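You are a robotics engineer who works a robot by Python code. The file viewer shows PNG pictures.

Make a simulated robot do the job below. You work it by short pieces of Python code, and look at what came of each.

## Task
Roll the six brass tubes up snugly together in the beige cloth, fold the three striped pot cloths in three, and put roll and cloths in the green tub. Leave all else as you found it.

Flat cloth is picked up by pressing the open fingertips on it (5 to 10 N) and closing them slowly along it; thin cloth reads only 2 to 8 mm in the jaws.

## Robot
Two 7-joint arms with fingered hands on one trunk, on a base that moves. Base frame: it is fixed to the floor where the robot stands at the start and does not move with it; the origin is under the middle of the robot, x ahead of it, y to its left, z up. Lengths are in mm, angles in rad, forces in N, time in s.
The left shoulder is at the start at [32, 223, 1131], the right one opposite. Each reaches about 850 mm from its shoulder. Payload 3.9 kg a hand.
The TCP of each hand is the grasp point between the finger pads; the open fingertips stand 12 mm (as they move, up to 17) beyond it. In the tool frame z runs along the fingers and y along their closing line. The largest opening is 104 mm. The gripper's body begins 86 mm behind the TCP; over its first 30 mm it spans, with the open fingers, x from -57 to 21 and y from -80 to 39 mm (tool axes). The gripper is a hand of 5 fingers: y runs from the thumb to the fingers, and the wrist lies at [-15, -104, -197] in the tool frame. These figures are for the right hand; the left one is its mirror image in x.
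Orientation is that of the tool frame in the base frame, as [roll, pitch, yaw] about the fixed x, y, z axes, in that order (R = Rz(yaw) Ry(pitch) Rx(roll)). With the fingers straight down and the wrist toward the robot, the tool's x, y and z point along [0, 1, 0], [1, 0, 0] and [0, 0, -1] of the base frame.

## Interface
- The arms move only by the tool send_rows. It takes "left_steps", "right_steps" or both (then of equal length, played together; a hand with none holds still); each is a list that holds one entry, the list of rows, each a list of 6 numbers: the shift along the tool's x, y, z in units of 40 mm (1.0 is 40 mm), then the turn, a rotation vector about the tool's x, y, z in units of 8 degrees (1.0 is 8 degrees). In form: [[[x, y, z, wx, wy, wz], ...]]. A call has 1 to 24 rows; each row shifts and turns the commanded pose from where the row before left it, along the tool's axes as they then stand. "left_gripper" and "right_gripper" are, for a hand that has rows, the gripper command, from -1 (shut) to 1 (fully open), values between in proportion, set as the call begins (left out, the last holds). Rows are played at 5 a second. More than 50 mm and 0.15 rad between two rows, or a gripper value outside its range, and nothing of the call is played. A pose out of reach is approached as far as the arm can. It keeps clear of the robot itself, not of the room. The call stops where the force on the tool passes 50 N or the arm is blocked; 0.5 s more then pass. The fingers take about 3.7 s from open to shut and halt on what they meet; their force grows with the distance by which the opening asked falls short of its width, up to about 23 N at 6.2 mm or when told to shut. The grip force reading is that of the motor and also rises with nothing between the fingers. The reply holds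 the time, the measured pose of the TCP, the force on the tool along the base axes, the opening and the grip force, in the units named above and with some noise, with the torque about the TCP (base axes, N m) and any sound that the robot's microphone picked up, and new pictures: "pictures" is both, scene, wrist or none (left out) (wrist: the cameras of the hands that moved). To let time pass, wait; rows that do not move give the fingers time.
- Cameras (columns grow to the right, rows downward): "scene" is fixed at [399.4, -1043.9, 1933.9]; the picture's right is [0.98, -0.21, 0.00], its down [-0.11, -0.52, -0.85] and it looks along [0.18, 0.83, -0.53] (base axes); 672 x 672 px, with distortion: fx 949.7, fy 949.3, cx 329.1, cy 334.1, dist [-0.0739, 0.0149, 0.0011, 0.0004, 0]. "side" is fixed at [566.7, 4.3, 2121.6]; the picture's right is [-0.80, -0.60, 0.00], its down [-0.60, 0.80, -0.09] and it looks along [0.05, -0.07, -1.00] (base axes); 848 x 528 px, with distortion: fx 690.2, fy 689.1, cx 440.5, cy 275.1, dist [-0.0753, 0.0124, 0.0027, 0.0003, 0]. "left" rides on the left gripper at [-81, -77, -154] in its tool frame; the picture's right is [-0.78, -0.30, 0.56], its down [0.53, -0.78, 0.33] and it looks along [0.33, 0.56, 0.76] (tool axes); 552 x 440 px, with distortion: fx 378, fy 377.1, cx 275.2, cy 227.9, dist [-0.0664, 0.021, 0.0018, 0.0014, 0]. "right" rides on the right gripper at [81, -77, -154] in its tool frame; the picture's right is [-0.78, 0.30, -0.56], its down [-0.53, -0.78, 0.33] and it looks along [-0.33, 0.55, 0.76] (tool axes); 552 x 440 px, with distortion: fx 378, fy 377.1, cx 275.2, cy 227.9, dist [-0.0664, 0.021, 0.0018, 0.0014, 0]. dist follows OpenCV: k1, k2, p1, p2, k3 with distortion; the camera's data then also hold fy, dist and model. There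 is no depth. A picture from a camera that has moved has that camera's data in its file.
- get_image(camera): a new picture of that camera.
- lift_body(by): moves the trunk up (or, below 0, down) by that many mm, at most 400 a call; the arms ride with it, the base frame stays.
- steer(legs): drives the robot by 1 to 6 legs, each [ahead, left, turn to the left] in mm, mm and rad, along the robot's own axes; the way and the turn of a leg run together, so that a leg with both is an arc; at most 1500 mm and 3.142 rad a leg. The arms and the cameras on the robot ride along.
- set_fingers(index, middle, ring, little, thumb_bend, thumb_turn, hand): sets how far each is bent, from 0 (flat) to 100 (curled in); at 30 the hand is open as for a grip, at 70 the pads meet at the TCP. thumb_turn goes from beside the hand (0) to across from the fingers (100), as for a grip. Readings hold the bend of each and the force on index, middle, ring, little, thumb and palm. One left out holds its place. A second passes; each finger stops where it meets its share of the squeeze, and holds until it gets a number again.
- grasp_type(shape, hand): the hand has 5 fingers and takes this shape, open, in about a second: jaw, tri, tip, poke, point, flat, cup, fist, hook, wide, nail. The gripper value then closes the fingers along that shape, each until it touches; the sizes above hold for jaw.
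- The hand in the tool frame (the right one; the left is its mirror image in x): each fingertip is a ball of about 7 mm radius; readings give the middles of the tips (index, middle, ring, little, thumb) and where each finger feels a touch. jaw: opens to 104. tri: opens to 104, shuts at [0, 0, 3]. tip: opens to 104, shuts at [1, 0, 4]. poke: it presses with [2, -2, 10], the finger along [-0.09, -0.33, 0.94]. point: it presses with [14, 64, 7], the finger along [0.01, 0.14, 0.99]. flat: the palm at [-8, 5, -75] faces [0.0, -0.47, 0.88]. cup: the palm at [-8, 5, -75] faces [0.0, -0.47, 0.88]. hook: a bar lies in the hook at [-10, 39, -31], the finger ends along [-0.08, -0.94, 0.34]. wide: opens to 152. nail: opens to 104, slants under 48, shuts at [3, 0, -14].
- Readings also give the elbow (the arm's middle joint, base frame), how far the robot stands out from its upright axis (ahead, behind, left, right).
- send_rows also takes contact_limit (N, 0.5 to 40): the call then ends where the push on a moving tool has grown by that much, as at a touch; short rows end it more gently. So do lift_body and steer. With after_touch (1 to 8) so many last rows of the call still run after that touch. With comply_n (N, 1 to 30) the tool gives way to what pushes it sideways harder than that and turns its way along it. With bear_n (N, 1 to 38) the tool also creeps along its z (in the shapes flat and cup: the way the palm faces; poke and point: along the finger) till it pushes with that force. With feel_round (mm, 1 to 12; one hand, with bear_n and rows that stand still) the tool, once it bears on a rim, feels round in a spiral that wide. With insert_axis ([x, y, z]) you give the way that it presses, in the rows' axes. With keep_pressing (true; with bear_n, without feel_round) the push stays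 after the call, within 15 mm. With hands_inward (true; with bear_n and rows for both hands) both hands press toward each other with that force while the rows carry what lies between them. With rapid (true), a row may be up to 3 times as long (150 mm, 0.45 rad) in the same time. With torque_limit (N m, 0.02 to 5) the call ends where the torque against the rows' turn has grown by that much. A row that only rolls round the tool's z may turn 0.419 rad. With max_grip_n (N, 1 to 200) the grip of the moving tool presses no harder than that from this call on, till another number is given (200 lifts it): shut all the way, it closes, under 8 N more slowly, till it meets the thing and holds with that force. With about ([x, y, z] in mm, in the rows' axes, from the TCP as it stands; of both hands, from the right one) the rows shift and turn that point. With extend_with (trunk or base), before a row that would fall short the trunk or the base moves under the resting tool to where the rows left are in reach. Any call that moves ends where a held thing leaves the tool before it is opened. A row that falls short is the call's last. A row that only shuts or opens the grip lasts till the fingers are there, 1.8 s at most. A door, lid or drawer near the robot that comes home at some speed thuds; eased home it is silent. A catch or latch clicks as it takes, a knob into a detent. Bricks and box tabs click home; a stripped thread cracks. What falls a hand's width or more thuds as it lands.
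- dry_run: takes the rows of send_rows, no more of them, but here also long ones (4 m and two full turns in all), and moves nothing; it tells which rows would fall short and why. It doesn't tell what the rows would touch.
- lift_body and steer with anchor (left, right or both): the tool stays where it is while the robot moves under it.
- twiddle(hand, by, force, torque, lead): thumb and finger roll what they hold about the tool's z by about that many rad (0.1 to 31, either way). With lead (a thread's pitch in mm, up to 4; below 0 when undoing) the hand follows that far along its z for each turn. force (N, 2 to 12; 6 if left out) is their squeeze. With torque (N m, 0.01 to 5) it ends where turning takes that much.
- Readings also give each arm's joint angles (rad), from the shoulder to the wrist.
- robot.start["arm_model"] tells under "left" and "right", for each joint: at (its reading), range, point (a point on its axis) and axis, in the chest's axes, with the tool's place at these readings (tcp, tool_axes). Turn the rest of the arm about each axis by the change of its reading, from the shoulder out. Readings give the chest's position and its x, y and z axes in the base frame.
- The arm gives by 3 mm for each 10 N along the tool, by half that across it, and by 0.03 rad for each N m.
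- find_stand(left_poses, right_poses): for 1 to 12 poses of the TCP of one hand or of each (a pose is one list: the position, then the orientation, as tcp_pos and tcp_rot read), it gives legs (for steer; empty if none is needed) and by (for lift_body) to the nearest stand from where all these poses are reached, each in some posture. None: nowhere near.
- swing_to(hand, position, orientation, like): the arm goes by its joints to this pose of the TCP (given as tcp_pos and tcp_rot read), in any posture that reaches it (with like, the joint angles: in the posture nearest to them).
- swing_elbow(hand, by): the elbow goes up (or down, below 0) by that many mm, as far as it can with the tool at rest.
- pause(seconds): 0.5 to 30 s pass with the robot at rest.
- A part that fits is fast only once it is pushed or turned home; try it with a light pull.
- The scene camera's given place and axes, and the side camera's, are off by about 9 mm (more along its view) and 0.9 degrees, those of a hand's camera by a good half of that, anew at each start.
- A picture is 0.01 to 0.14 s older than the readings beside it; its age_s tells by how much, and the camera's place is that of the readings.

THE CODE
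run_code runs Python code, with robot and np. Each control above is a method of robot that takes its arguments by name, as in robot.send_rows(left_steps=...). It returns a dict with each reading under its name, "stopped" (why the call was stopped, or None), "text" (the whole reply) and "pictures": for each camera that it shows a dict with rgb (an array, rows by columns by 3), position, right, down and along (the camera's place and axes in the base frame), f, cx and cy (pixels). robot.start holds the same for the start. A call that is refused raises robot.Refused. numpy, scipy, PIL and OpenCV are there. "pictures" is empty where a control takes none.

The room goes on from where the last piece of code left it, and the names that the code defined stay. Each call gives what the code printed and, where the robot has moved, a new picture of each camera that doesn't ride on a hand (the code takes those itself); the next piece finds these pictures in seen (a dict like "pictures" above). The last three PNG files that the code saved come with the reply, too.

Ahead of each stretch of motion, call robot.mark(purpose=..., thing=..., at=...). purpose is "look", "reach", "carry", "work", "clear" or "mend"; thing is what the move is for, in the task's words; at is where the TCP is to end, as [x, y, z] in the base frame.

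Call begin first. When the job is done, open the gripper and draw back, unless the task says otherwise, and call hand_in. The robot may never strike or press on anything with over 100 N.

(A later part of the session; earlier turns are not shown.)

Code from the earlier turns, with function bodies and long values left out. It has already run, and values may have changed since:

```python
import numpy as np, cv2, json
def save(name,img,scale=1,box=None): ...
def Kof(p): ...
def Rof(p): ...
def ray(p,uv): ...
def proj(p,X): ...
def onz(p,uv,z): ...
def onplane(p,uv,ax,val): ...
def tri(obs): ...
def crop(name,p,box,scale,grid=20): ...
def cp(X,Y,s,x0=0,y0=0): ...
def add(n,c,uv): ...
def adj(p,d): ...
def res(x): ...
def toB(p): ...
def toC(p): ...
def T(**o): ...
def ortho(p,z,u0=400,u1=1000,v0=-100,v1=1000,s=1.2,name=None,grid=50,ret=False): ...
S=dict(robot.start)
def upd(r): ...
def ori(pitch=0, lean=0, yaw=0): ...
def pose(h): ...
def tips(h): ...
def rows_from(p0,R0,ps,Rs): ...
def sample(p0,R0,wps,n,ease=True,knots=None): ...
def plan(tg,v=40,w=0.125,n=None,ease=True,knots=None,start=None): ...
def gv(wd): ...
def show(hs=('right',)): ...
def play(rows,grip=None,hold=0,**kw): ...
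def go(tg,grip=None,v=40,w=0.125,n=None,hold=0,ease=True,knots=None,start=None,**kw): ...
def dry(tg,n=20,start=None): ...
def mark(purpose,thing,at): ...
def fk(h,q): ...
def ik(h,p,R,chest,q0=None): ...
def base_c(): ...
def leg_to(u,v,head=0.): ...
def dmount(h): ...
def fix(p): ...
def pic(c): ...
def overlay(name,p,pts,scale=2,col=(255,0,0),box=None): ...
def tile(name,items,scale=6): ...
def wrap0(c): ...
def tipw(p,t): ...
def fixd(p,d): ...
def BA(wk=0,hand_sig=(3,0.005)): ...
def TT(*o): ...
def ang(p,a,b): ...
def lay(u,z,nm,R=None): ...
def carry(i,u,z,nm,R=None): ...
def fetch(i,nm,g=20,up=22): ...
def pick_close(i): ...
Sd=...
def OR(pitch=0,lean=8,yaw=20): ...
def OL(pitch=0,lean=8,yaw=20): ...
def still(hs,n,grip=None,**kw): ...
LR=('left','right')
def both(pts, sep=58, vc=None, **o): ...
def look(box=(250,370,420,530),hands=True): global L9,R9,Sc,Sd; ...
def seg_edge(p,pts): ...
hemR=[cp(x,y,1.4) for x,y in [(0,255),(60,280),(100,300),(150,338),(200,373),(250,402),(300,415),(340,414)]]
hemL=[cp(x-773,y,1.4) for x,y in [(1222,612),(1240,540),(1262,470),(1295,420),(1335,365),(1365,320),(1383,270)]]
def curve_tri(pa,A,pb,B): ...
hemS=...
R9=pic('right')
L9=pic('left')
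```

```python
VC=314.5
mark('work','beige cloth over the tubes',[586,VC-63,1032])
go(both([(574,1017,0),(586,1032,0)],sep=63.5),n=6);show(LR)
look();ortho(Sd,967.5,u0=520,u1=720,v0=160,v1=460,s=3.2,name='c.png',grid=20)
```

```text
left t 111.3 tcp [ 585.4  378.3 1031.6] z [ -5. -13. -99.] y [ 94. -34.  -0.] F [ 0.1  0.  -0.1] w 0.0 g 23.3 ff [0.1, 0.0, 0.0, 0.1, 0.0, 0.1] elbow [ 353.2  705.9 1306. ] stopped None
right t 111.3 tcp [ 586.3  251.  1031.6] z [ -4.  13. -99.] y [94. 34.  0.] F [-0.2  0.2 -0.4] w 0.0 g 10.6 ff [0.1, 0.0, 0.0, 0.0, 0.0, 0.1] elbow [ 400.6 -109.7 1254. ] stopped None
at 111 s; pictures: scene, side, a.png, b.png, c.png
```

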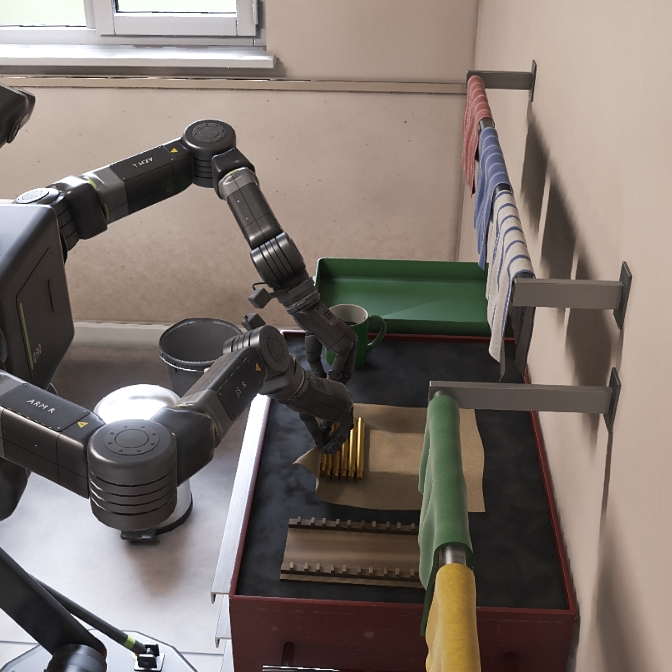

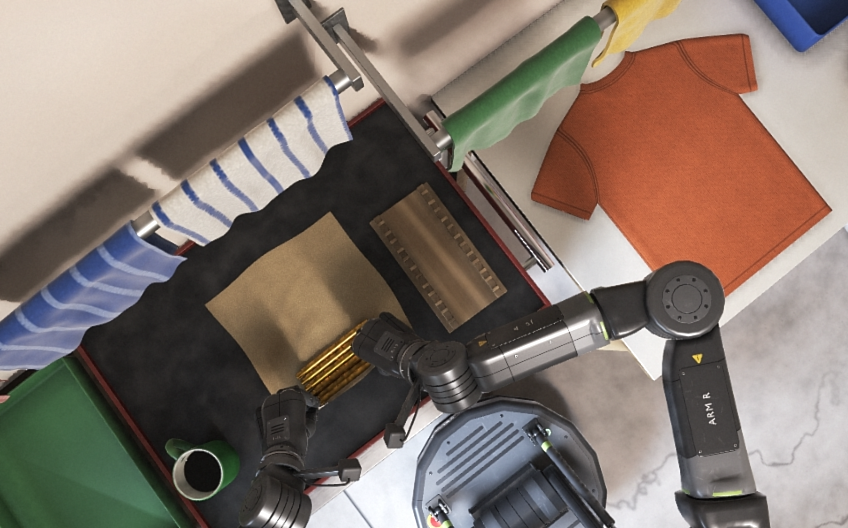

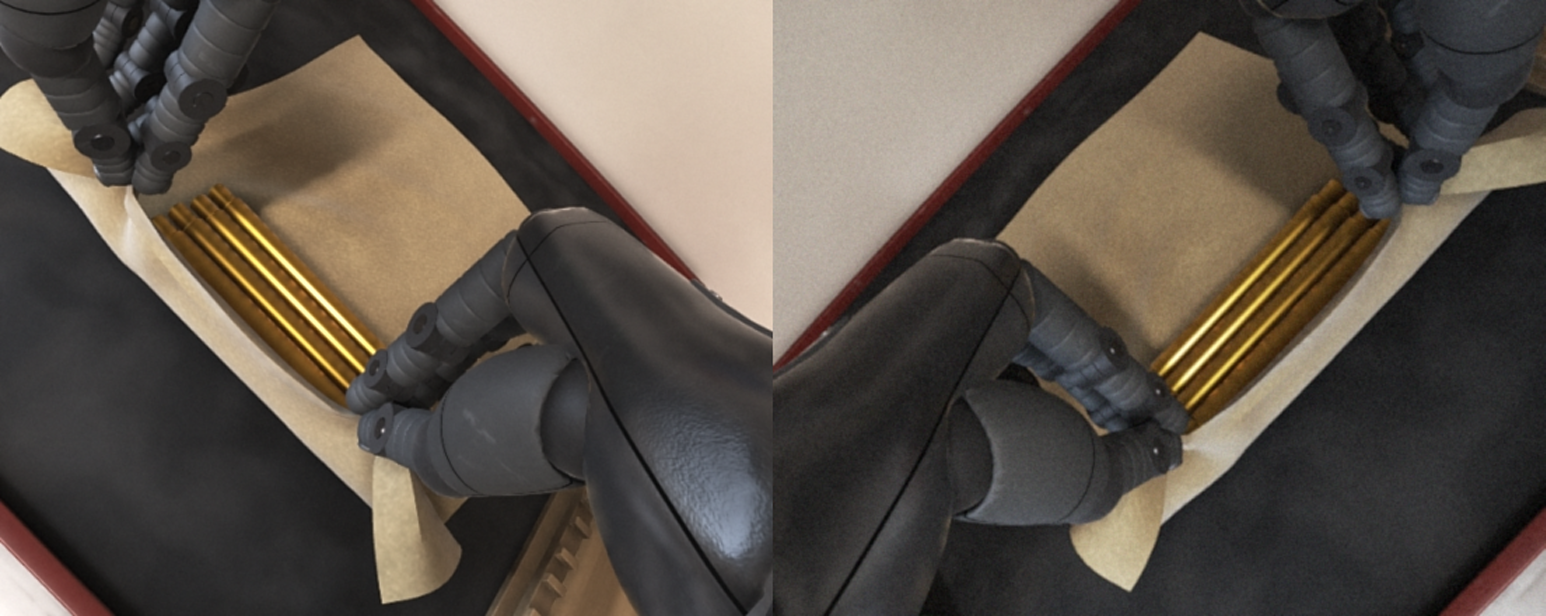

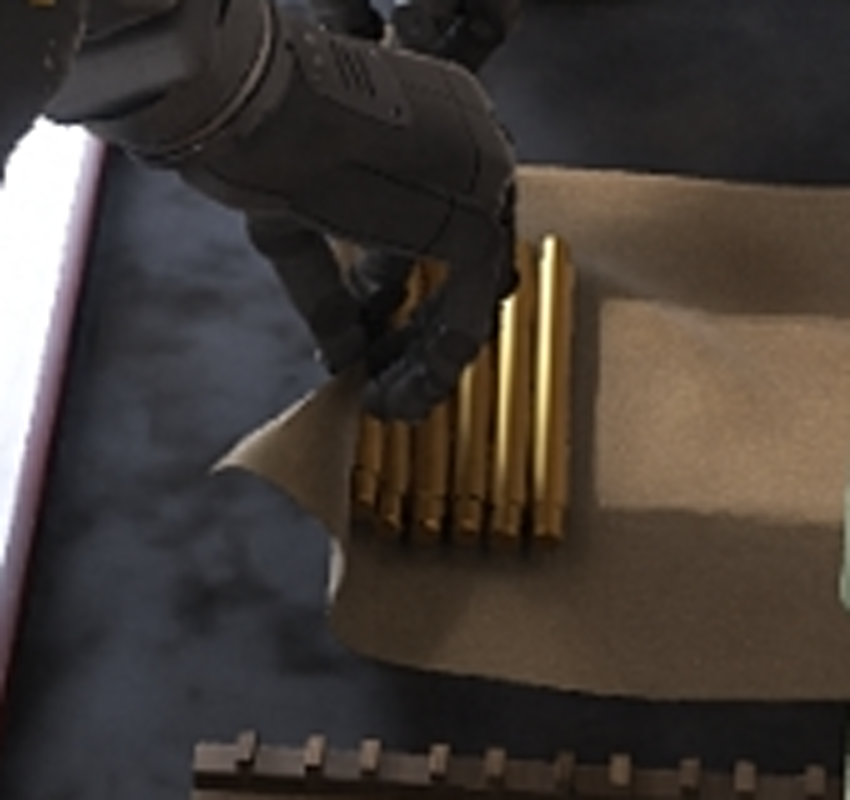

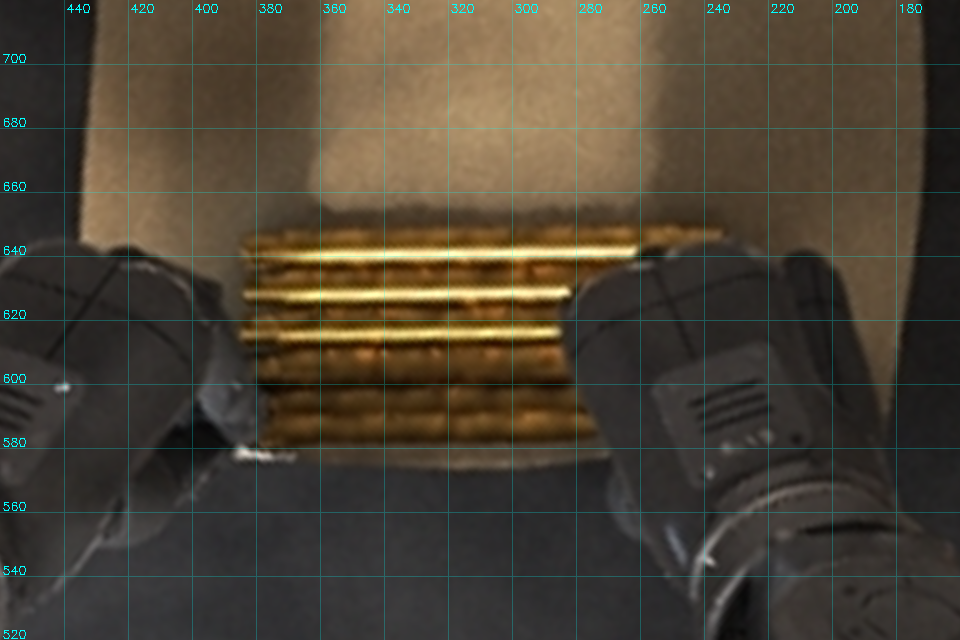

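```python
mark('work','beige cloth over the tubes',[612,VC-63,1050])
go(both([(598,1043,0),(614,1051,0)],sep=63.5),n=6);show(LR)
look();ortho(Sd,967.5,u0=520,u1=720,v0=160,v1=460,s=3.2,name='c.png',grid=20)
```

```text
left t 113.0 tcp [ 614.7  377.2 1051.4] z [ -5. -13. -99.] y [ 94. -35.   0.] F [-0.1 -0.  -0.2] w 0.0 g 23.2 ff [0.1, 0.0, 0.1, 0.0, 0.0, 0.1] elbow [ 360.   696.4 1313. ] stopped None
right t 113.0 tcp [ 613.9  251.5 1051.3] z [ -5.  13. -99.] y [94. 35.  0.] F [-0.2  0.1 -0.4] w 0.0 g 10.6 ff [0.1, 0.0, 0.0, 0.0, 0.1, 0.0] elbow [ 405.5 -101.  1262. ] stopped None
at 113 s; pictures: scene, side, a.png, b.png, c.png
```

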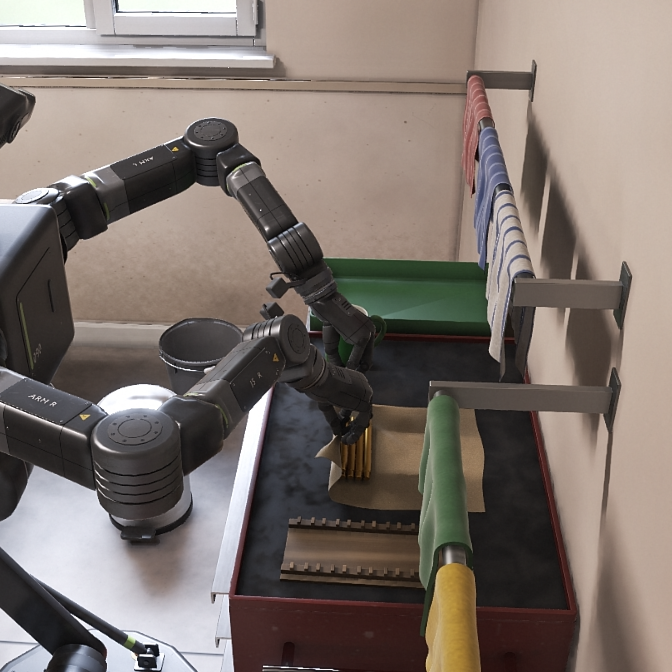

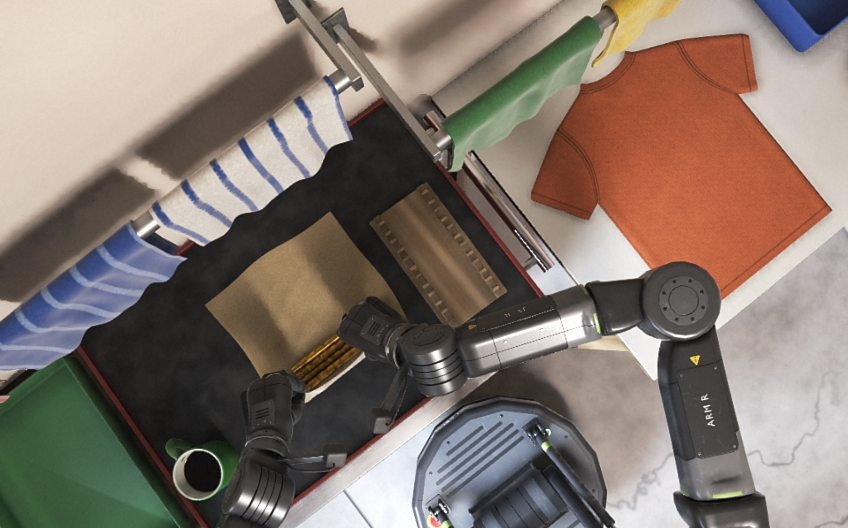

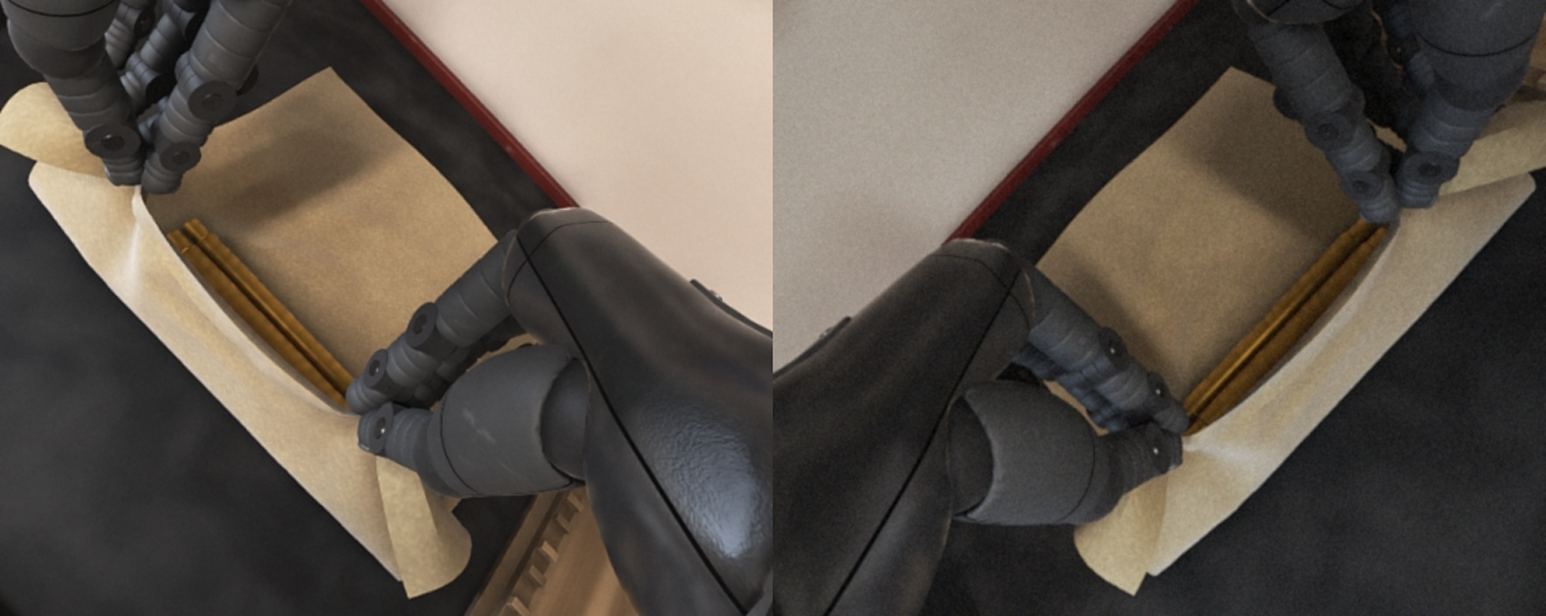

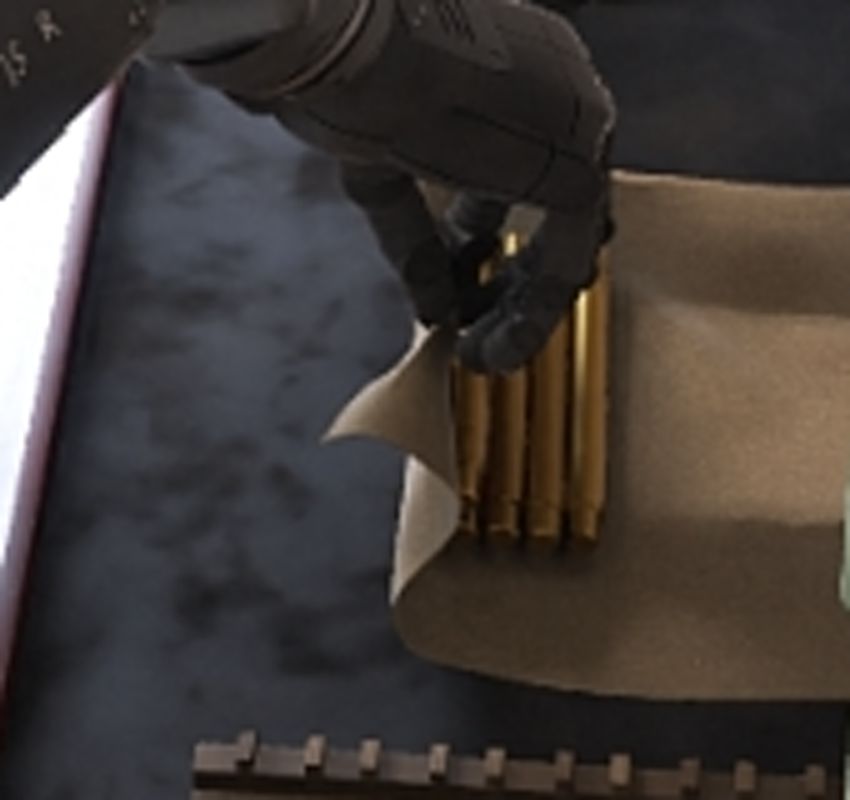

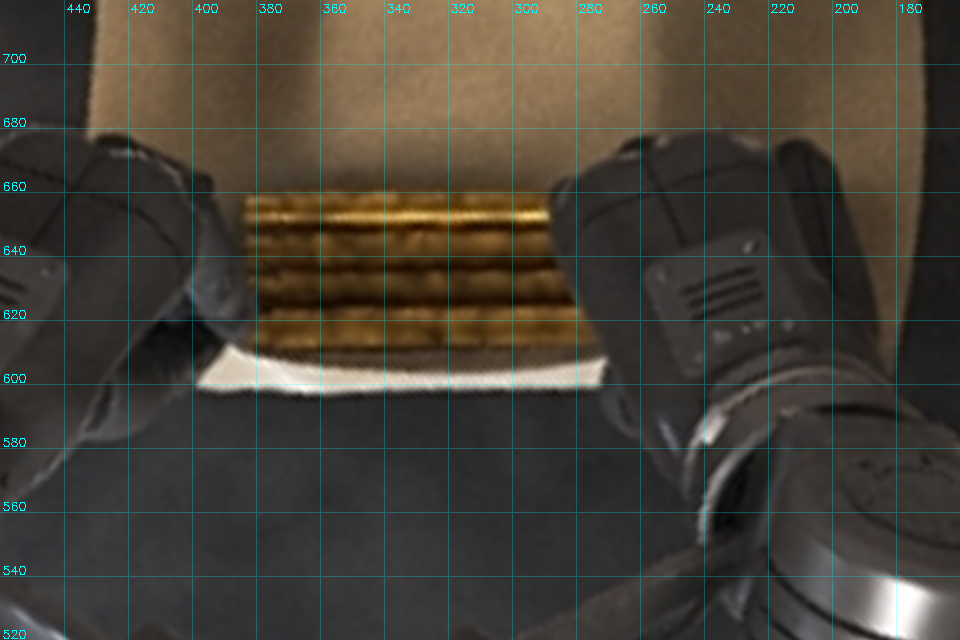

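```python
VC=311
mark('work','beige cloth over the tubes',[694,VC-59,978])
go(both([(648,1047,0),(681,1018,0),(692,994,0)],sep=60),v=12);show(LR)
look(box=(290,370,430,530));ortho(Sd,967.5,u0=560,u1=760,v0=160,v1=460,s=3.2,name='c.png',grid=20)
```

```text
left t 116.4 tcp [691.9 371.8 994. ] z [ -5. -13. -99.] y [ 94. -34.   0.] F [-0.1 -0.   0.3] w 0.0 g 22.5 ff [0.0, 0.1, 0.0, 0.0, 0.0, 0.1] elbow [ 396.   649.4 1275. ] stopped None
right t 116.4 tcp [691.8 250.  993.9] z [ -5.  13. -99.] y [94. 34.  0.] F [-0.3  0.1  0. ] w 0.0 g 10.2 ff [0.0, 0.0, 0.0, 0.0, 0.0, 0.1] elbow [ 419.6  -62.8 1229. ] stopped None
at 116 s; pictures: scene, side, a.png, b.png, c.png
```

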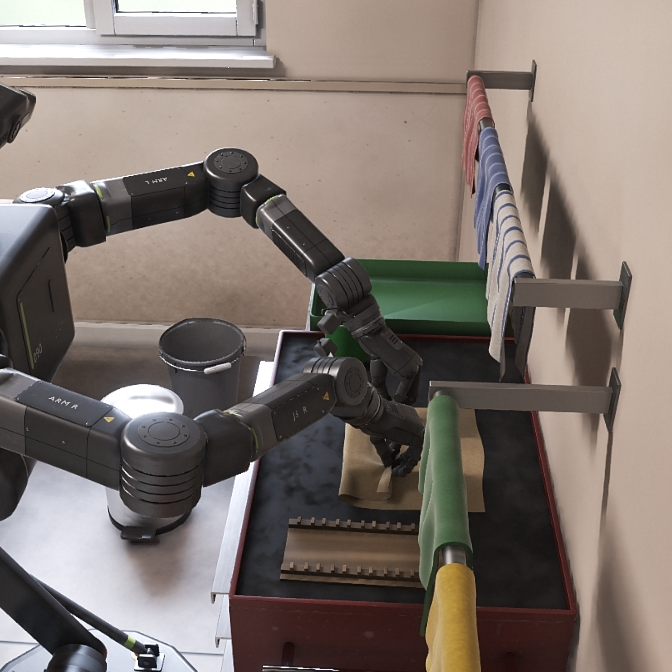

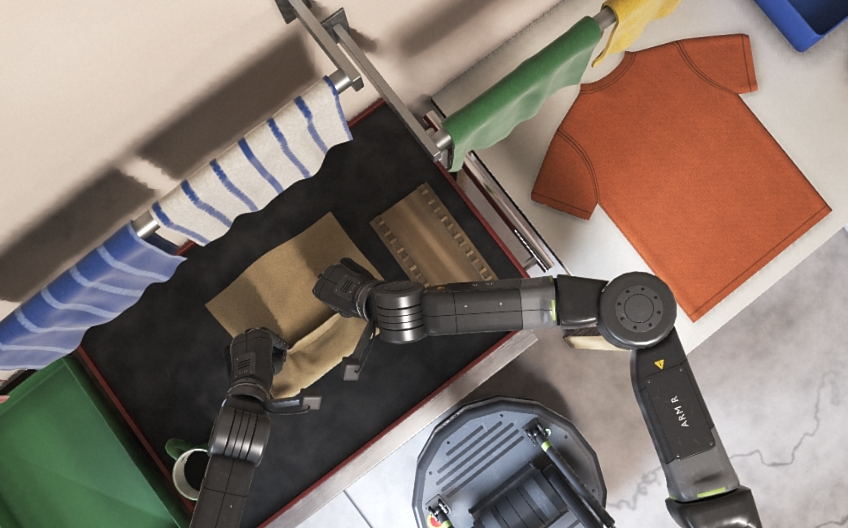

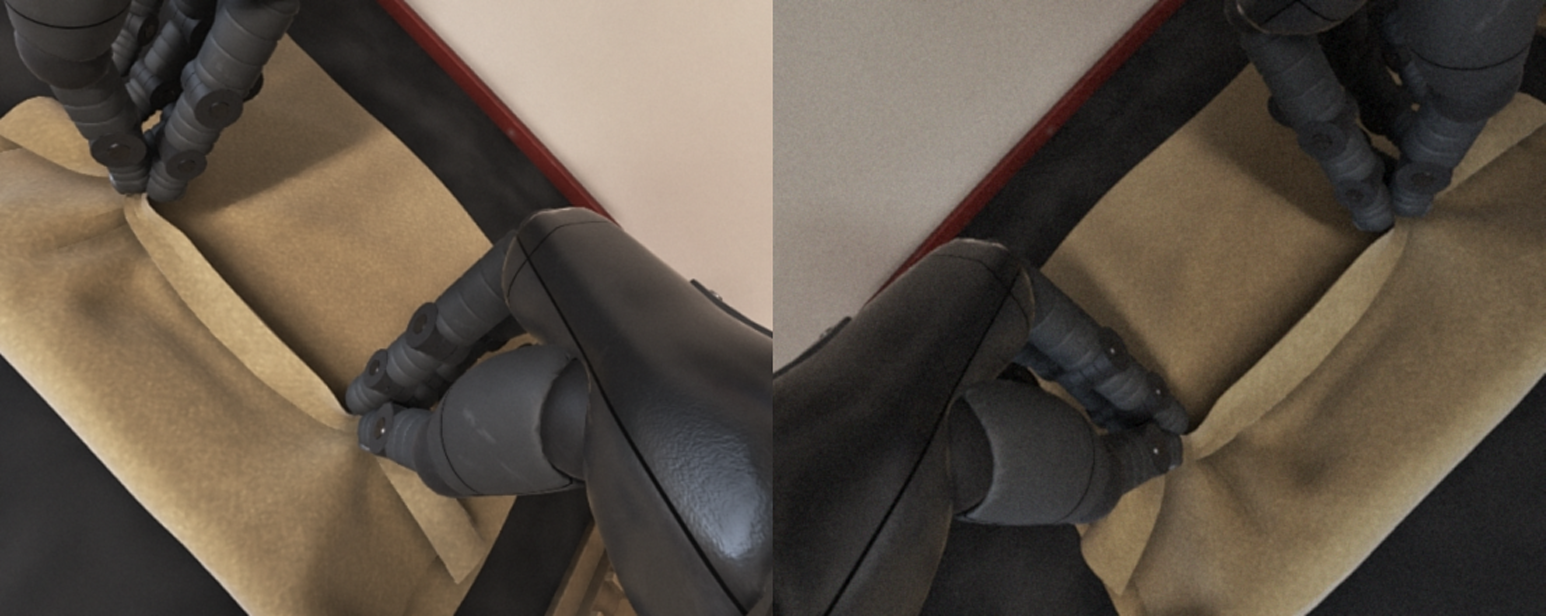

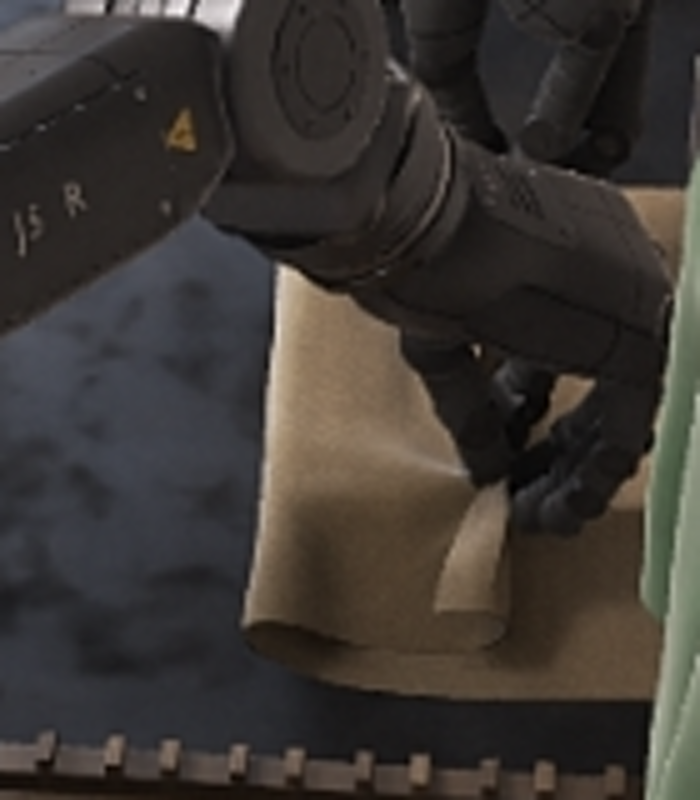

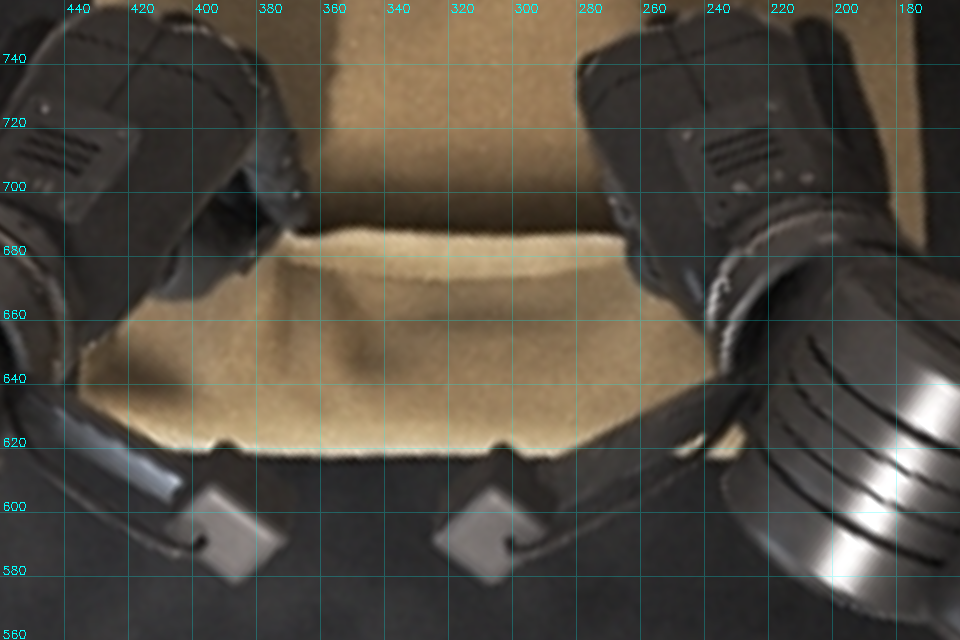

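```python
go(both([(704,988,0),(709,981,0),(710,976,0)],sep=60),v=6,contact_limit=2.5);show(LR);print(tips('left')[:,2],tips('right')[:,2])
look(box=(290,370,430,530));ortho(Sd,967.5,u0=560,u1=760,v0=160,v1=460,s=3.2,name='c.png',grid=20)
```

```text
left t 118.2 tcp [710.  371.  975.9] z [ -5. -13. -99.] y [ 94. -34.  -0.] F [-0.1  0.1  0.4] w 0.0 g 23.1 ff [0.0, 0.0, 0.0, 0.0, 0.0, 0.0] elbow [ 405.   632.2 1267. ] stopped None
right t 118.2 tcp [710.  251.5 975.6] z [ -5.  13. -99.] y [94. 34.  0.] F [-0.2 -0.1  0. ] w 0.0 g 10.5 ff [0.0, 0.0, 0.0, 0.0, 0.0, 0.1] elbow [ 424.5  -46.9 1221.1] stopped None
[972.4 970.1 972.5 982.3 972.3] [972.3 971.  970.5 981.6 972.6]
at 118 s; pictures: scene, side, a.png, b.png, c.png
```

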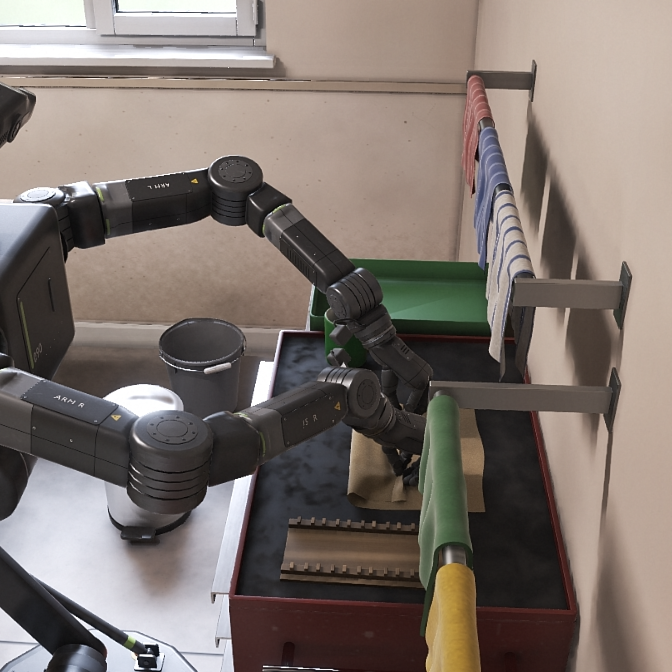

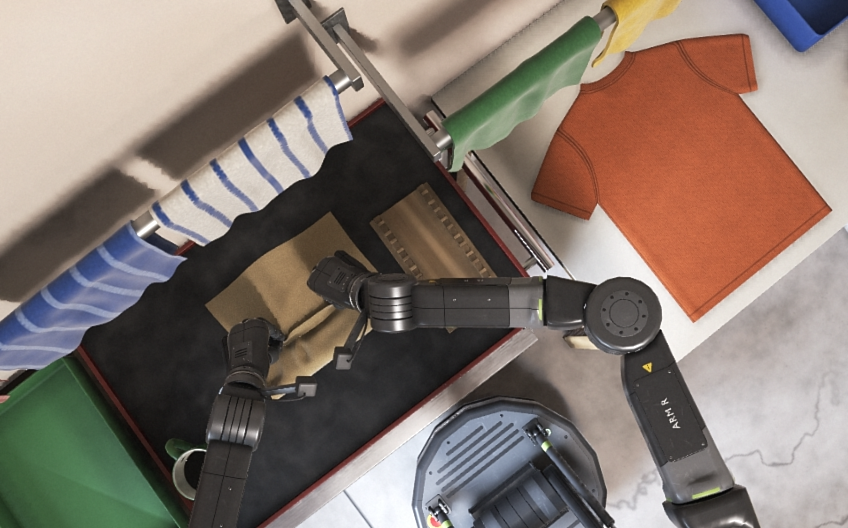

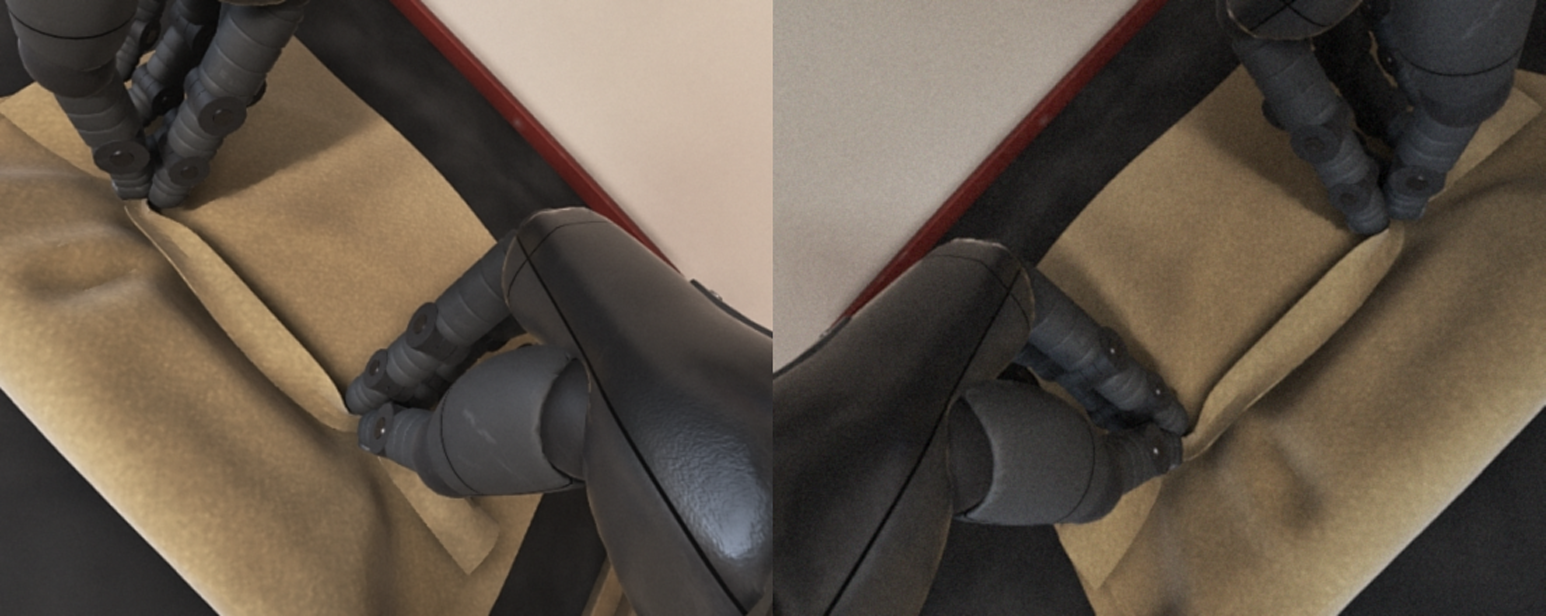

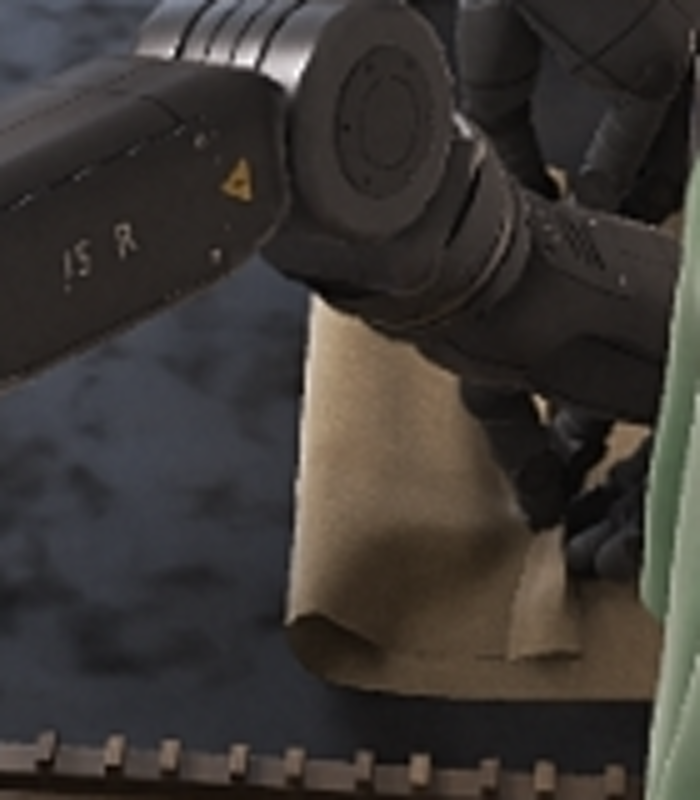

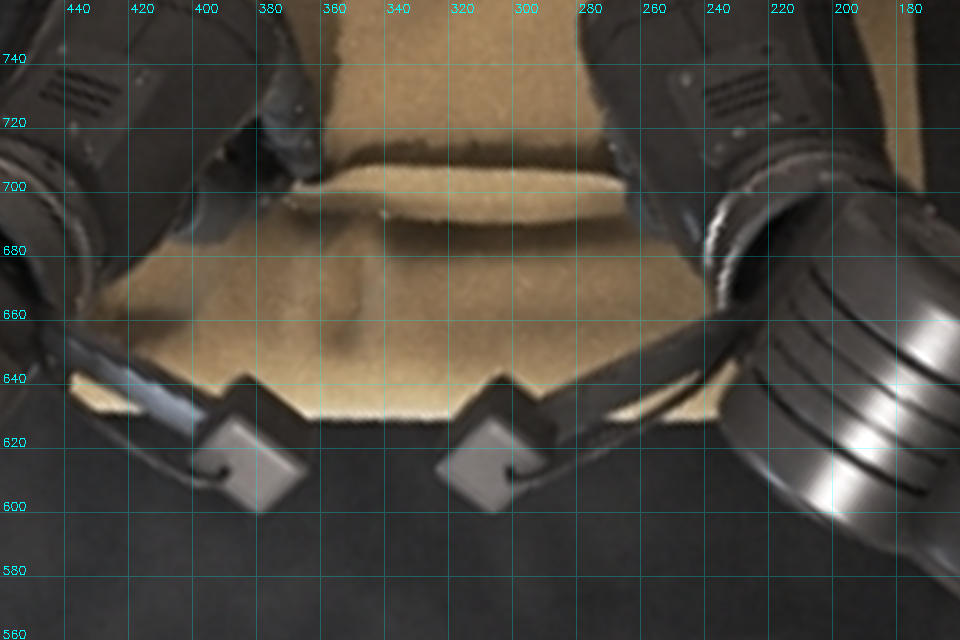

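```python
mark('work','cinch the tubes in the beige cloth',[683,VC-60,975.5])
go(both([(684,975.3,0)],sep=60),v=3,ease=False);show(LR)
look(box=(290,370,430,530));ortho(Sd,967.5,u0=560,u1=860,v0=160,v1=460,s=3.2,name='c.png',grid=20)
```

```text
left t 120.4 tcp [684.5 370.3 975.7] z [ -5. -13. -99.] y [ 94. -34.   0.] F [0.7 0.3 0.9] w 0.0 g 22.9 ff [0.1, 0.0, 0.1, 0.1, 0.0, 0.1] elbow [ 397.   649.7 1271. ] stopped None
right t 120.4 tcp [684.8 251.  975.6] z [ -5.  13. -99.] y [94. 34. -0.] F [0.5 0.  0.3] w 0.0 g 10.9 ff [0.0, 0.1, 0.0, 0.1, 0.0, 0.0] elbow [ 419.  -64. 1221.] stopped None
at 120 s; pictures: scene, side, a.png, b.png, c.png
```

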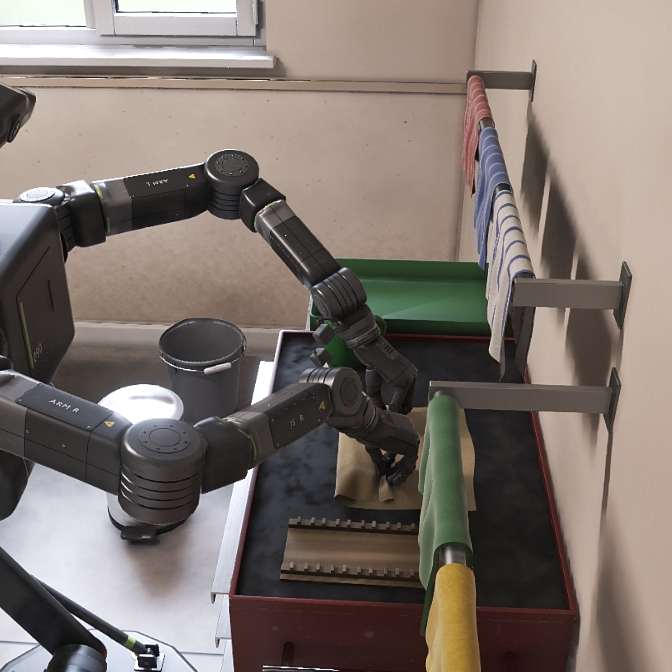

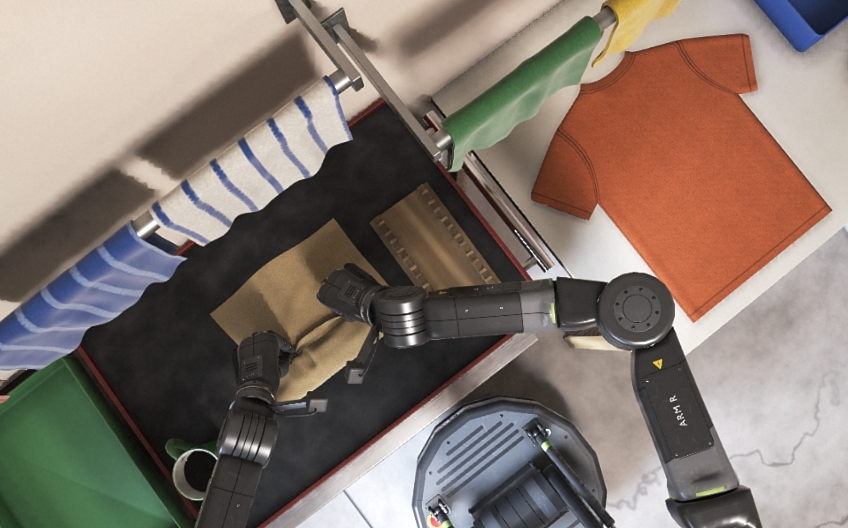

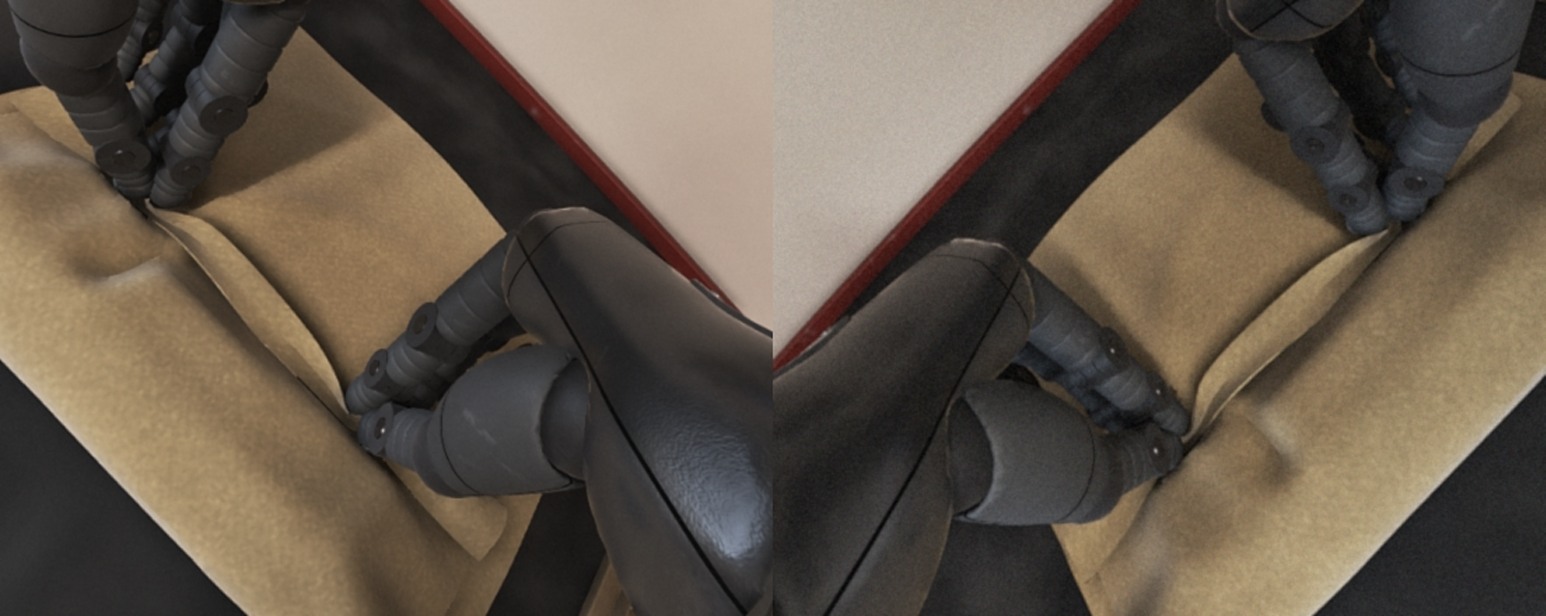

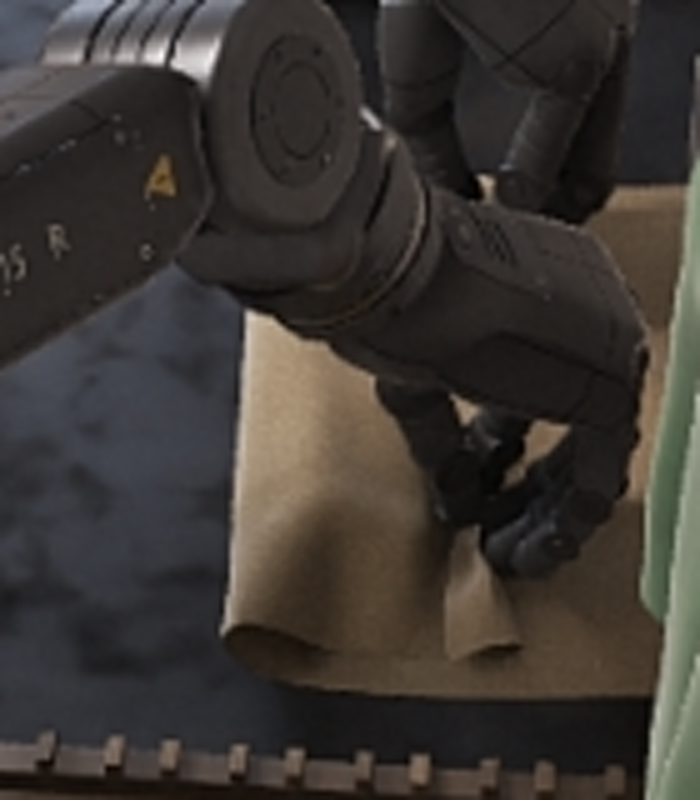

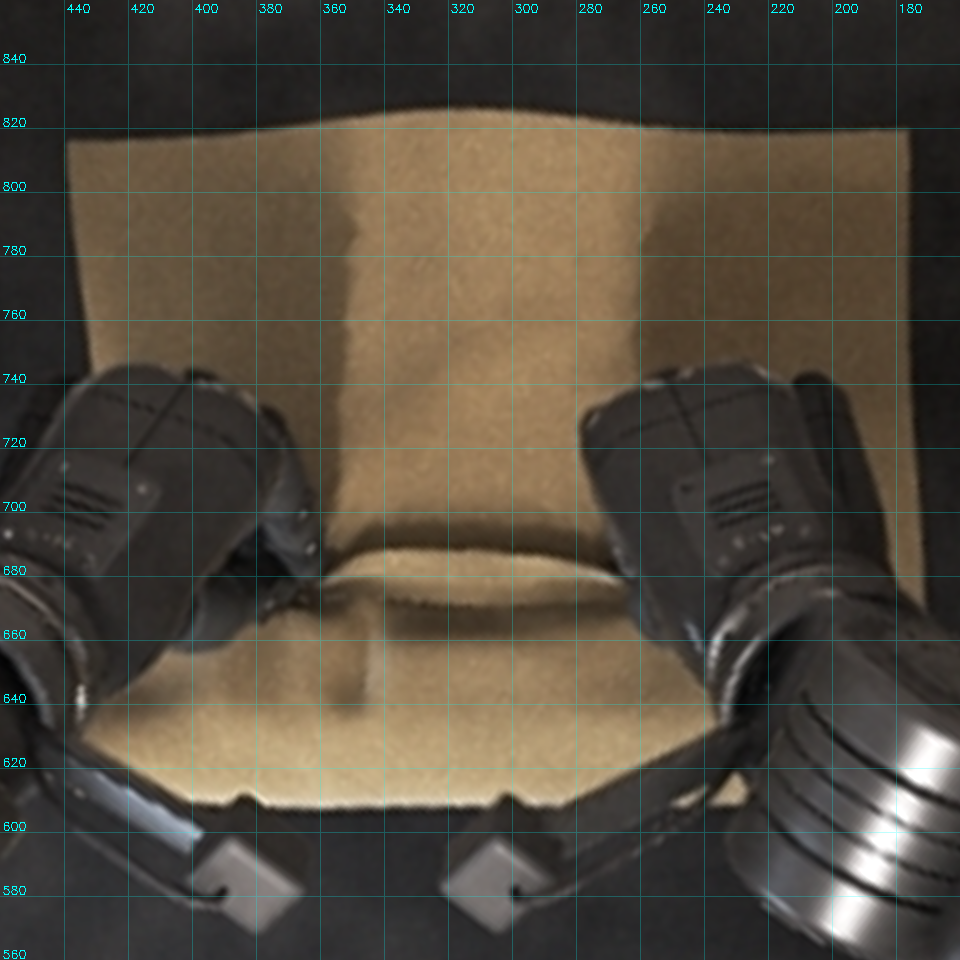

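```python
mark('reach','tubes in the beige cloth',[640,308,975])
go({'right':[([688,251,976.5],OR(0)),([694,251,984],OR(0)),([696,251,1003],OR(0))],'left':[([688,371,976.5],OL(0)),([694,371,984],OL(0)),([696,371,1003],OL(0))]},grip={'left':18,'right':18},n=6,knots=[0,.35,.6,1],ease=False)
tg={'right':[([675,270,1018],OR(0,6,10)),([640,308,1012],OR(0,3,0))],'left':[([698,400,1018],OL(0,6,45)),([690,420,1008],OL(0,2,70))]}
dry(tg)
go(tg,grip={'left':18,'right':72});show(LR)
look(box=(290,370,430,530));ortho(Sd,967.5,u0=560,u1=860,v0=160,v1=460,s=3.2,name='c.png',grid=20)
```

```text
every row is in reach
left fingertips at the last pose, as now bent (base frame): [[773.0, 201.0, 1006.0], [790.0, 202.0, 1005.0], [806.0, 203.0, 1008.0], [822.0, 203.0, 1020.0], [777.0, 235.0, 1006.0]]
right fingertips at the last pose, as now bent (base frame): [[716.0, 125.0, 1008.0], [712.0, 109.0, 1007.0], [707.0, 92.0, 1010.0], [705.0, 77.0, 1021.0], [683.0, 129.0, 1008.0]]
left t 125.0 tcp [ 690.3  420.3 1008.7] z [  -4.   -1. -100.] y [ 34. -94.  -1.] F [0.2 0.1 0.2] w 17.6 g 0.0 ff [0.0, 0.0, 0.1, 0.0, 0.0, 0.0] elbow [ 396.9  646.5 1232. ] stopped None
right t 125.0 tcp [ 639.8  308.6 1011.6] z [  -0.    5. -100.] y [100.   0.  -0.] F [-0.  -0.2  0.1] w 72.1 g 0.1 ff [0.0, 0.0, 0.1, 0.1, 0.0, 0.0] elbow [ 436.5   -0.9 1254. ] stopped None
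at 125 s; pictures: scene, side, a.png, b.png, c.png
```

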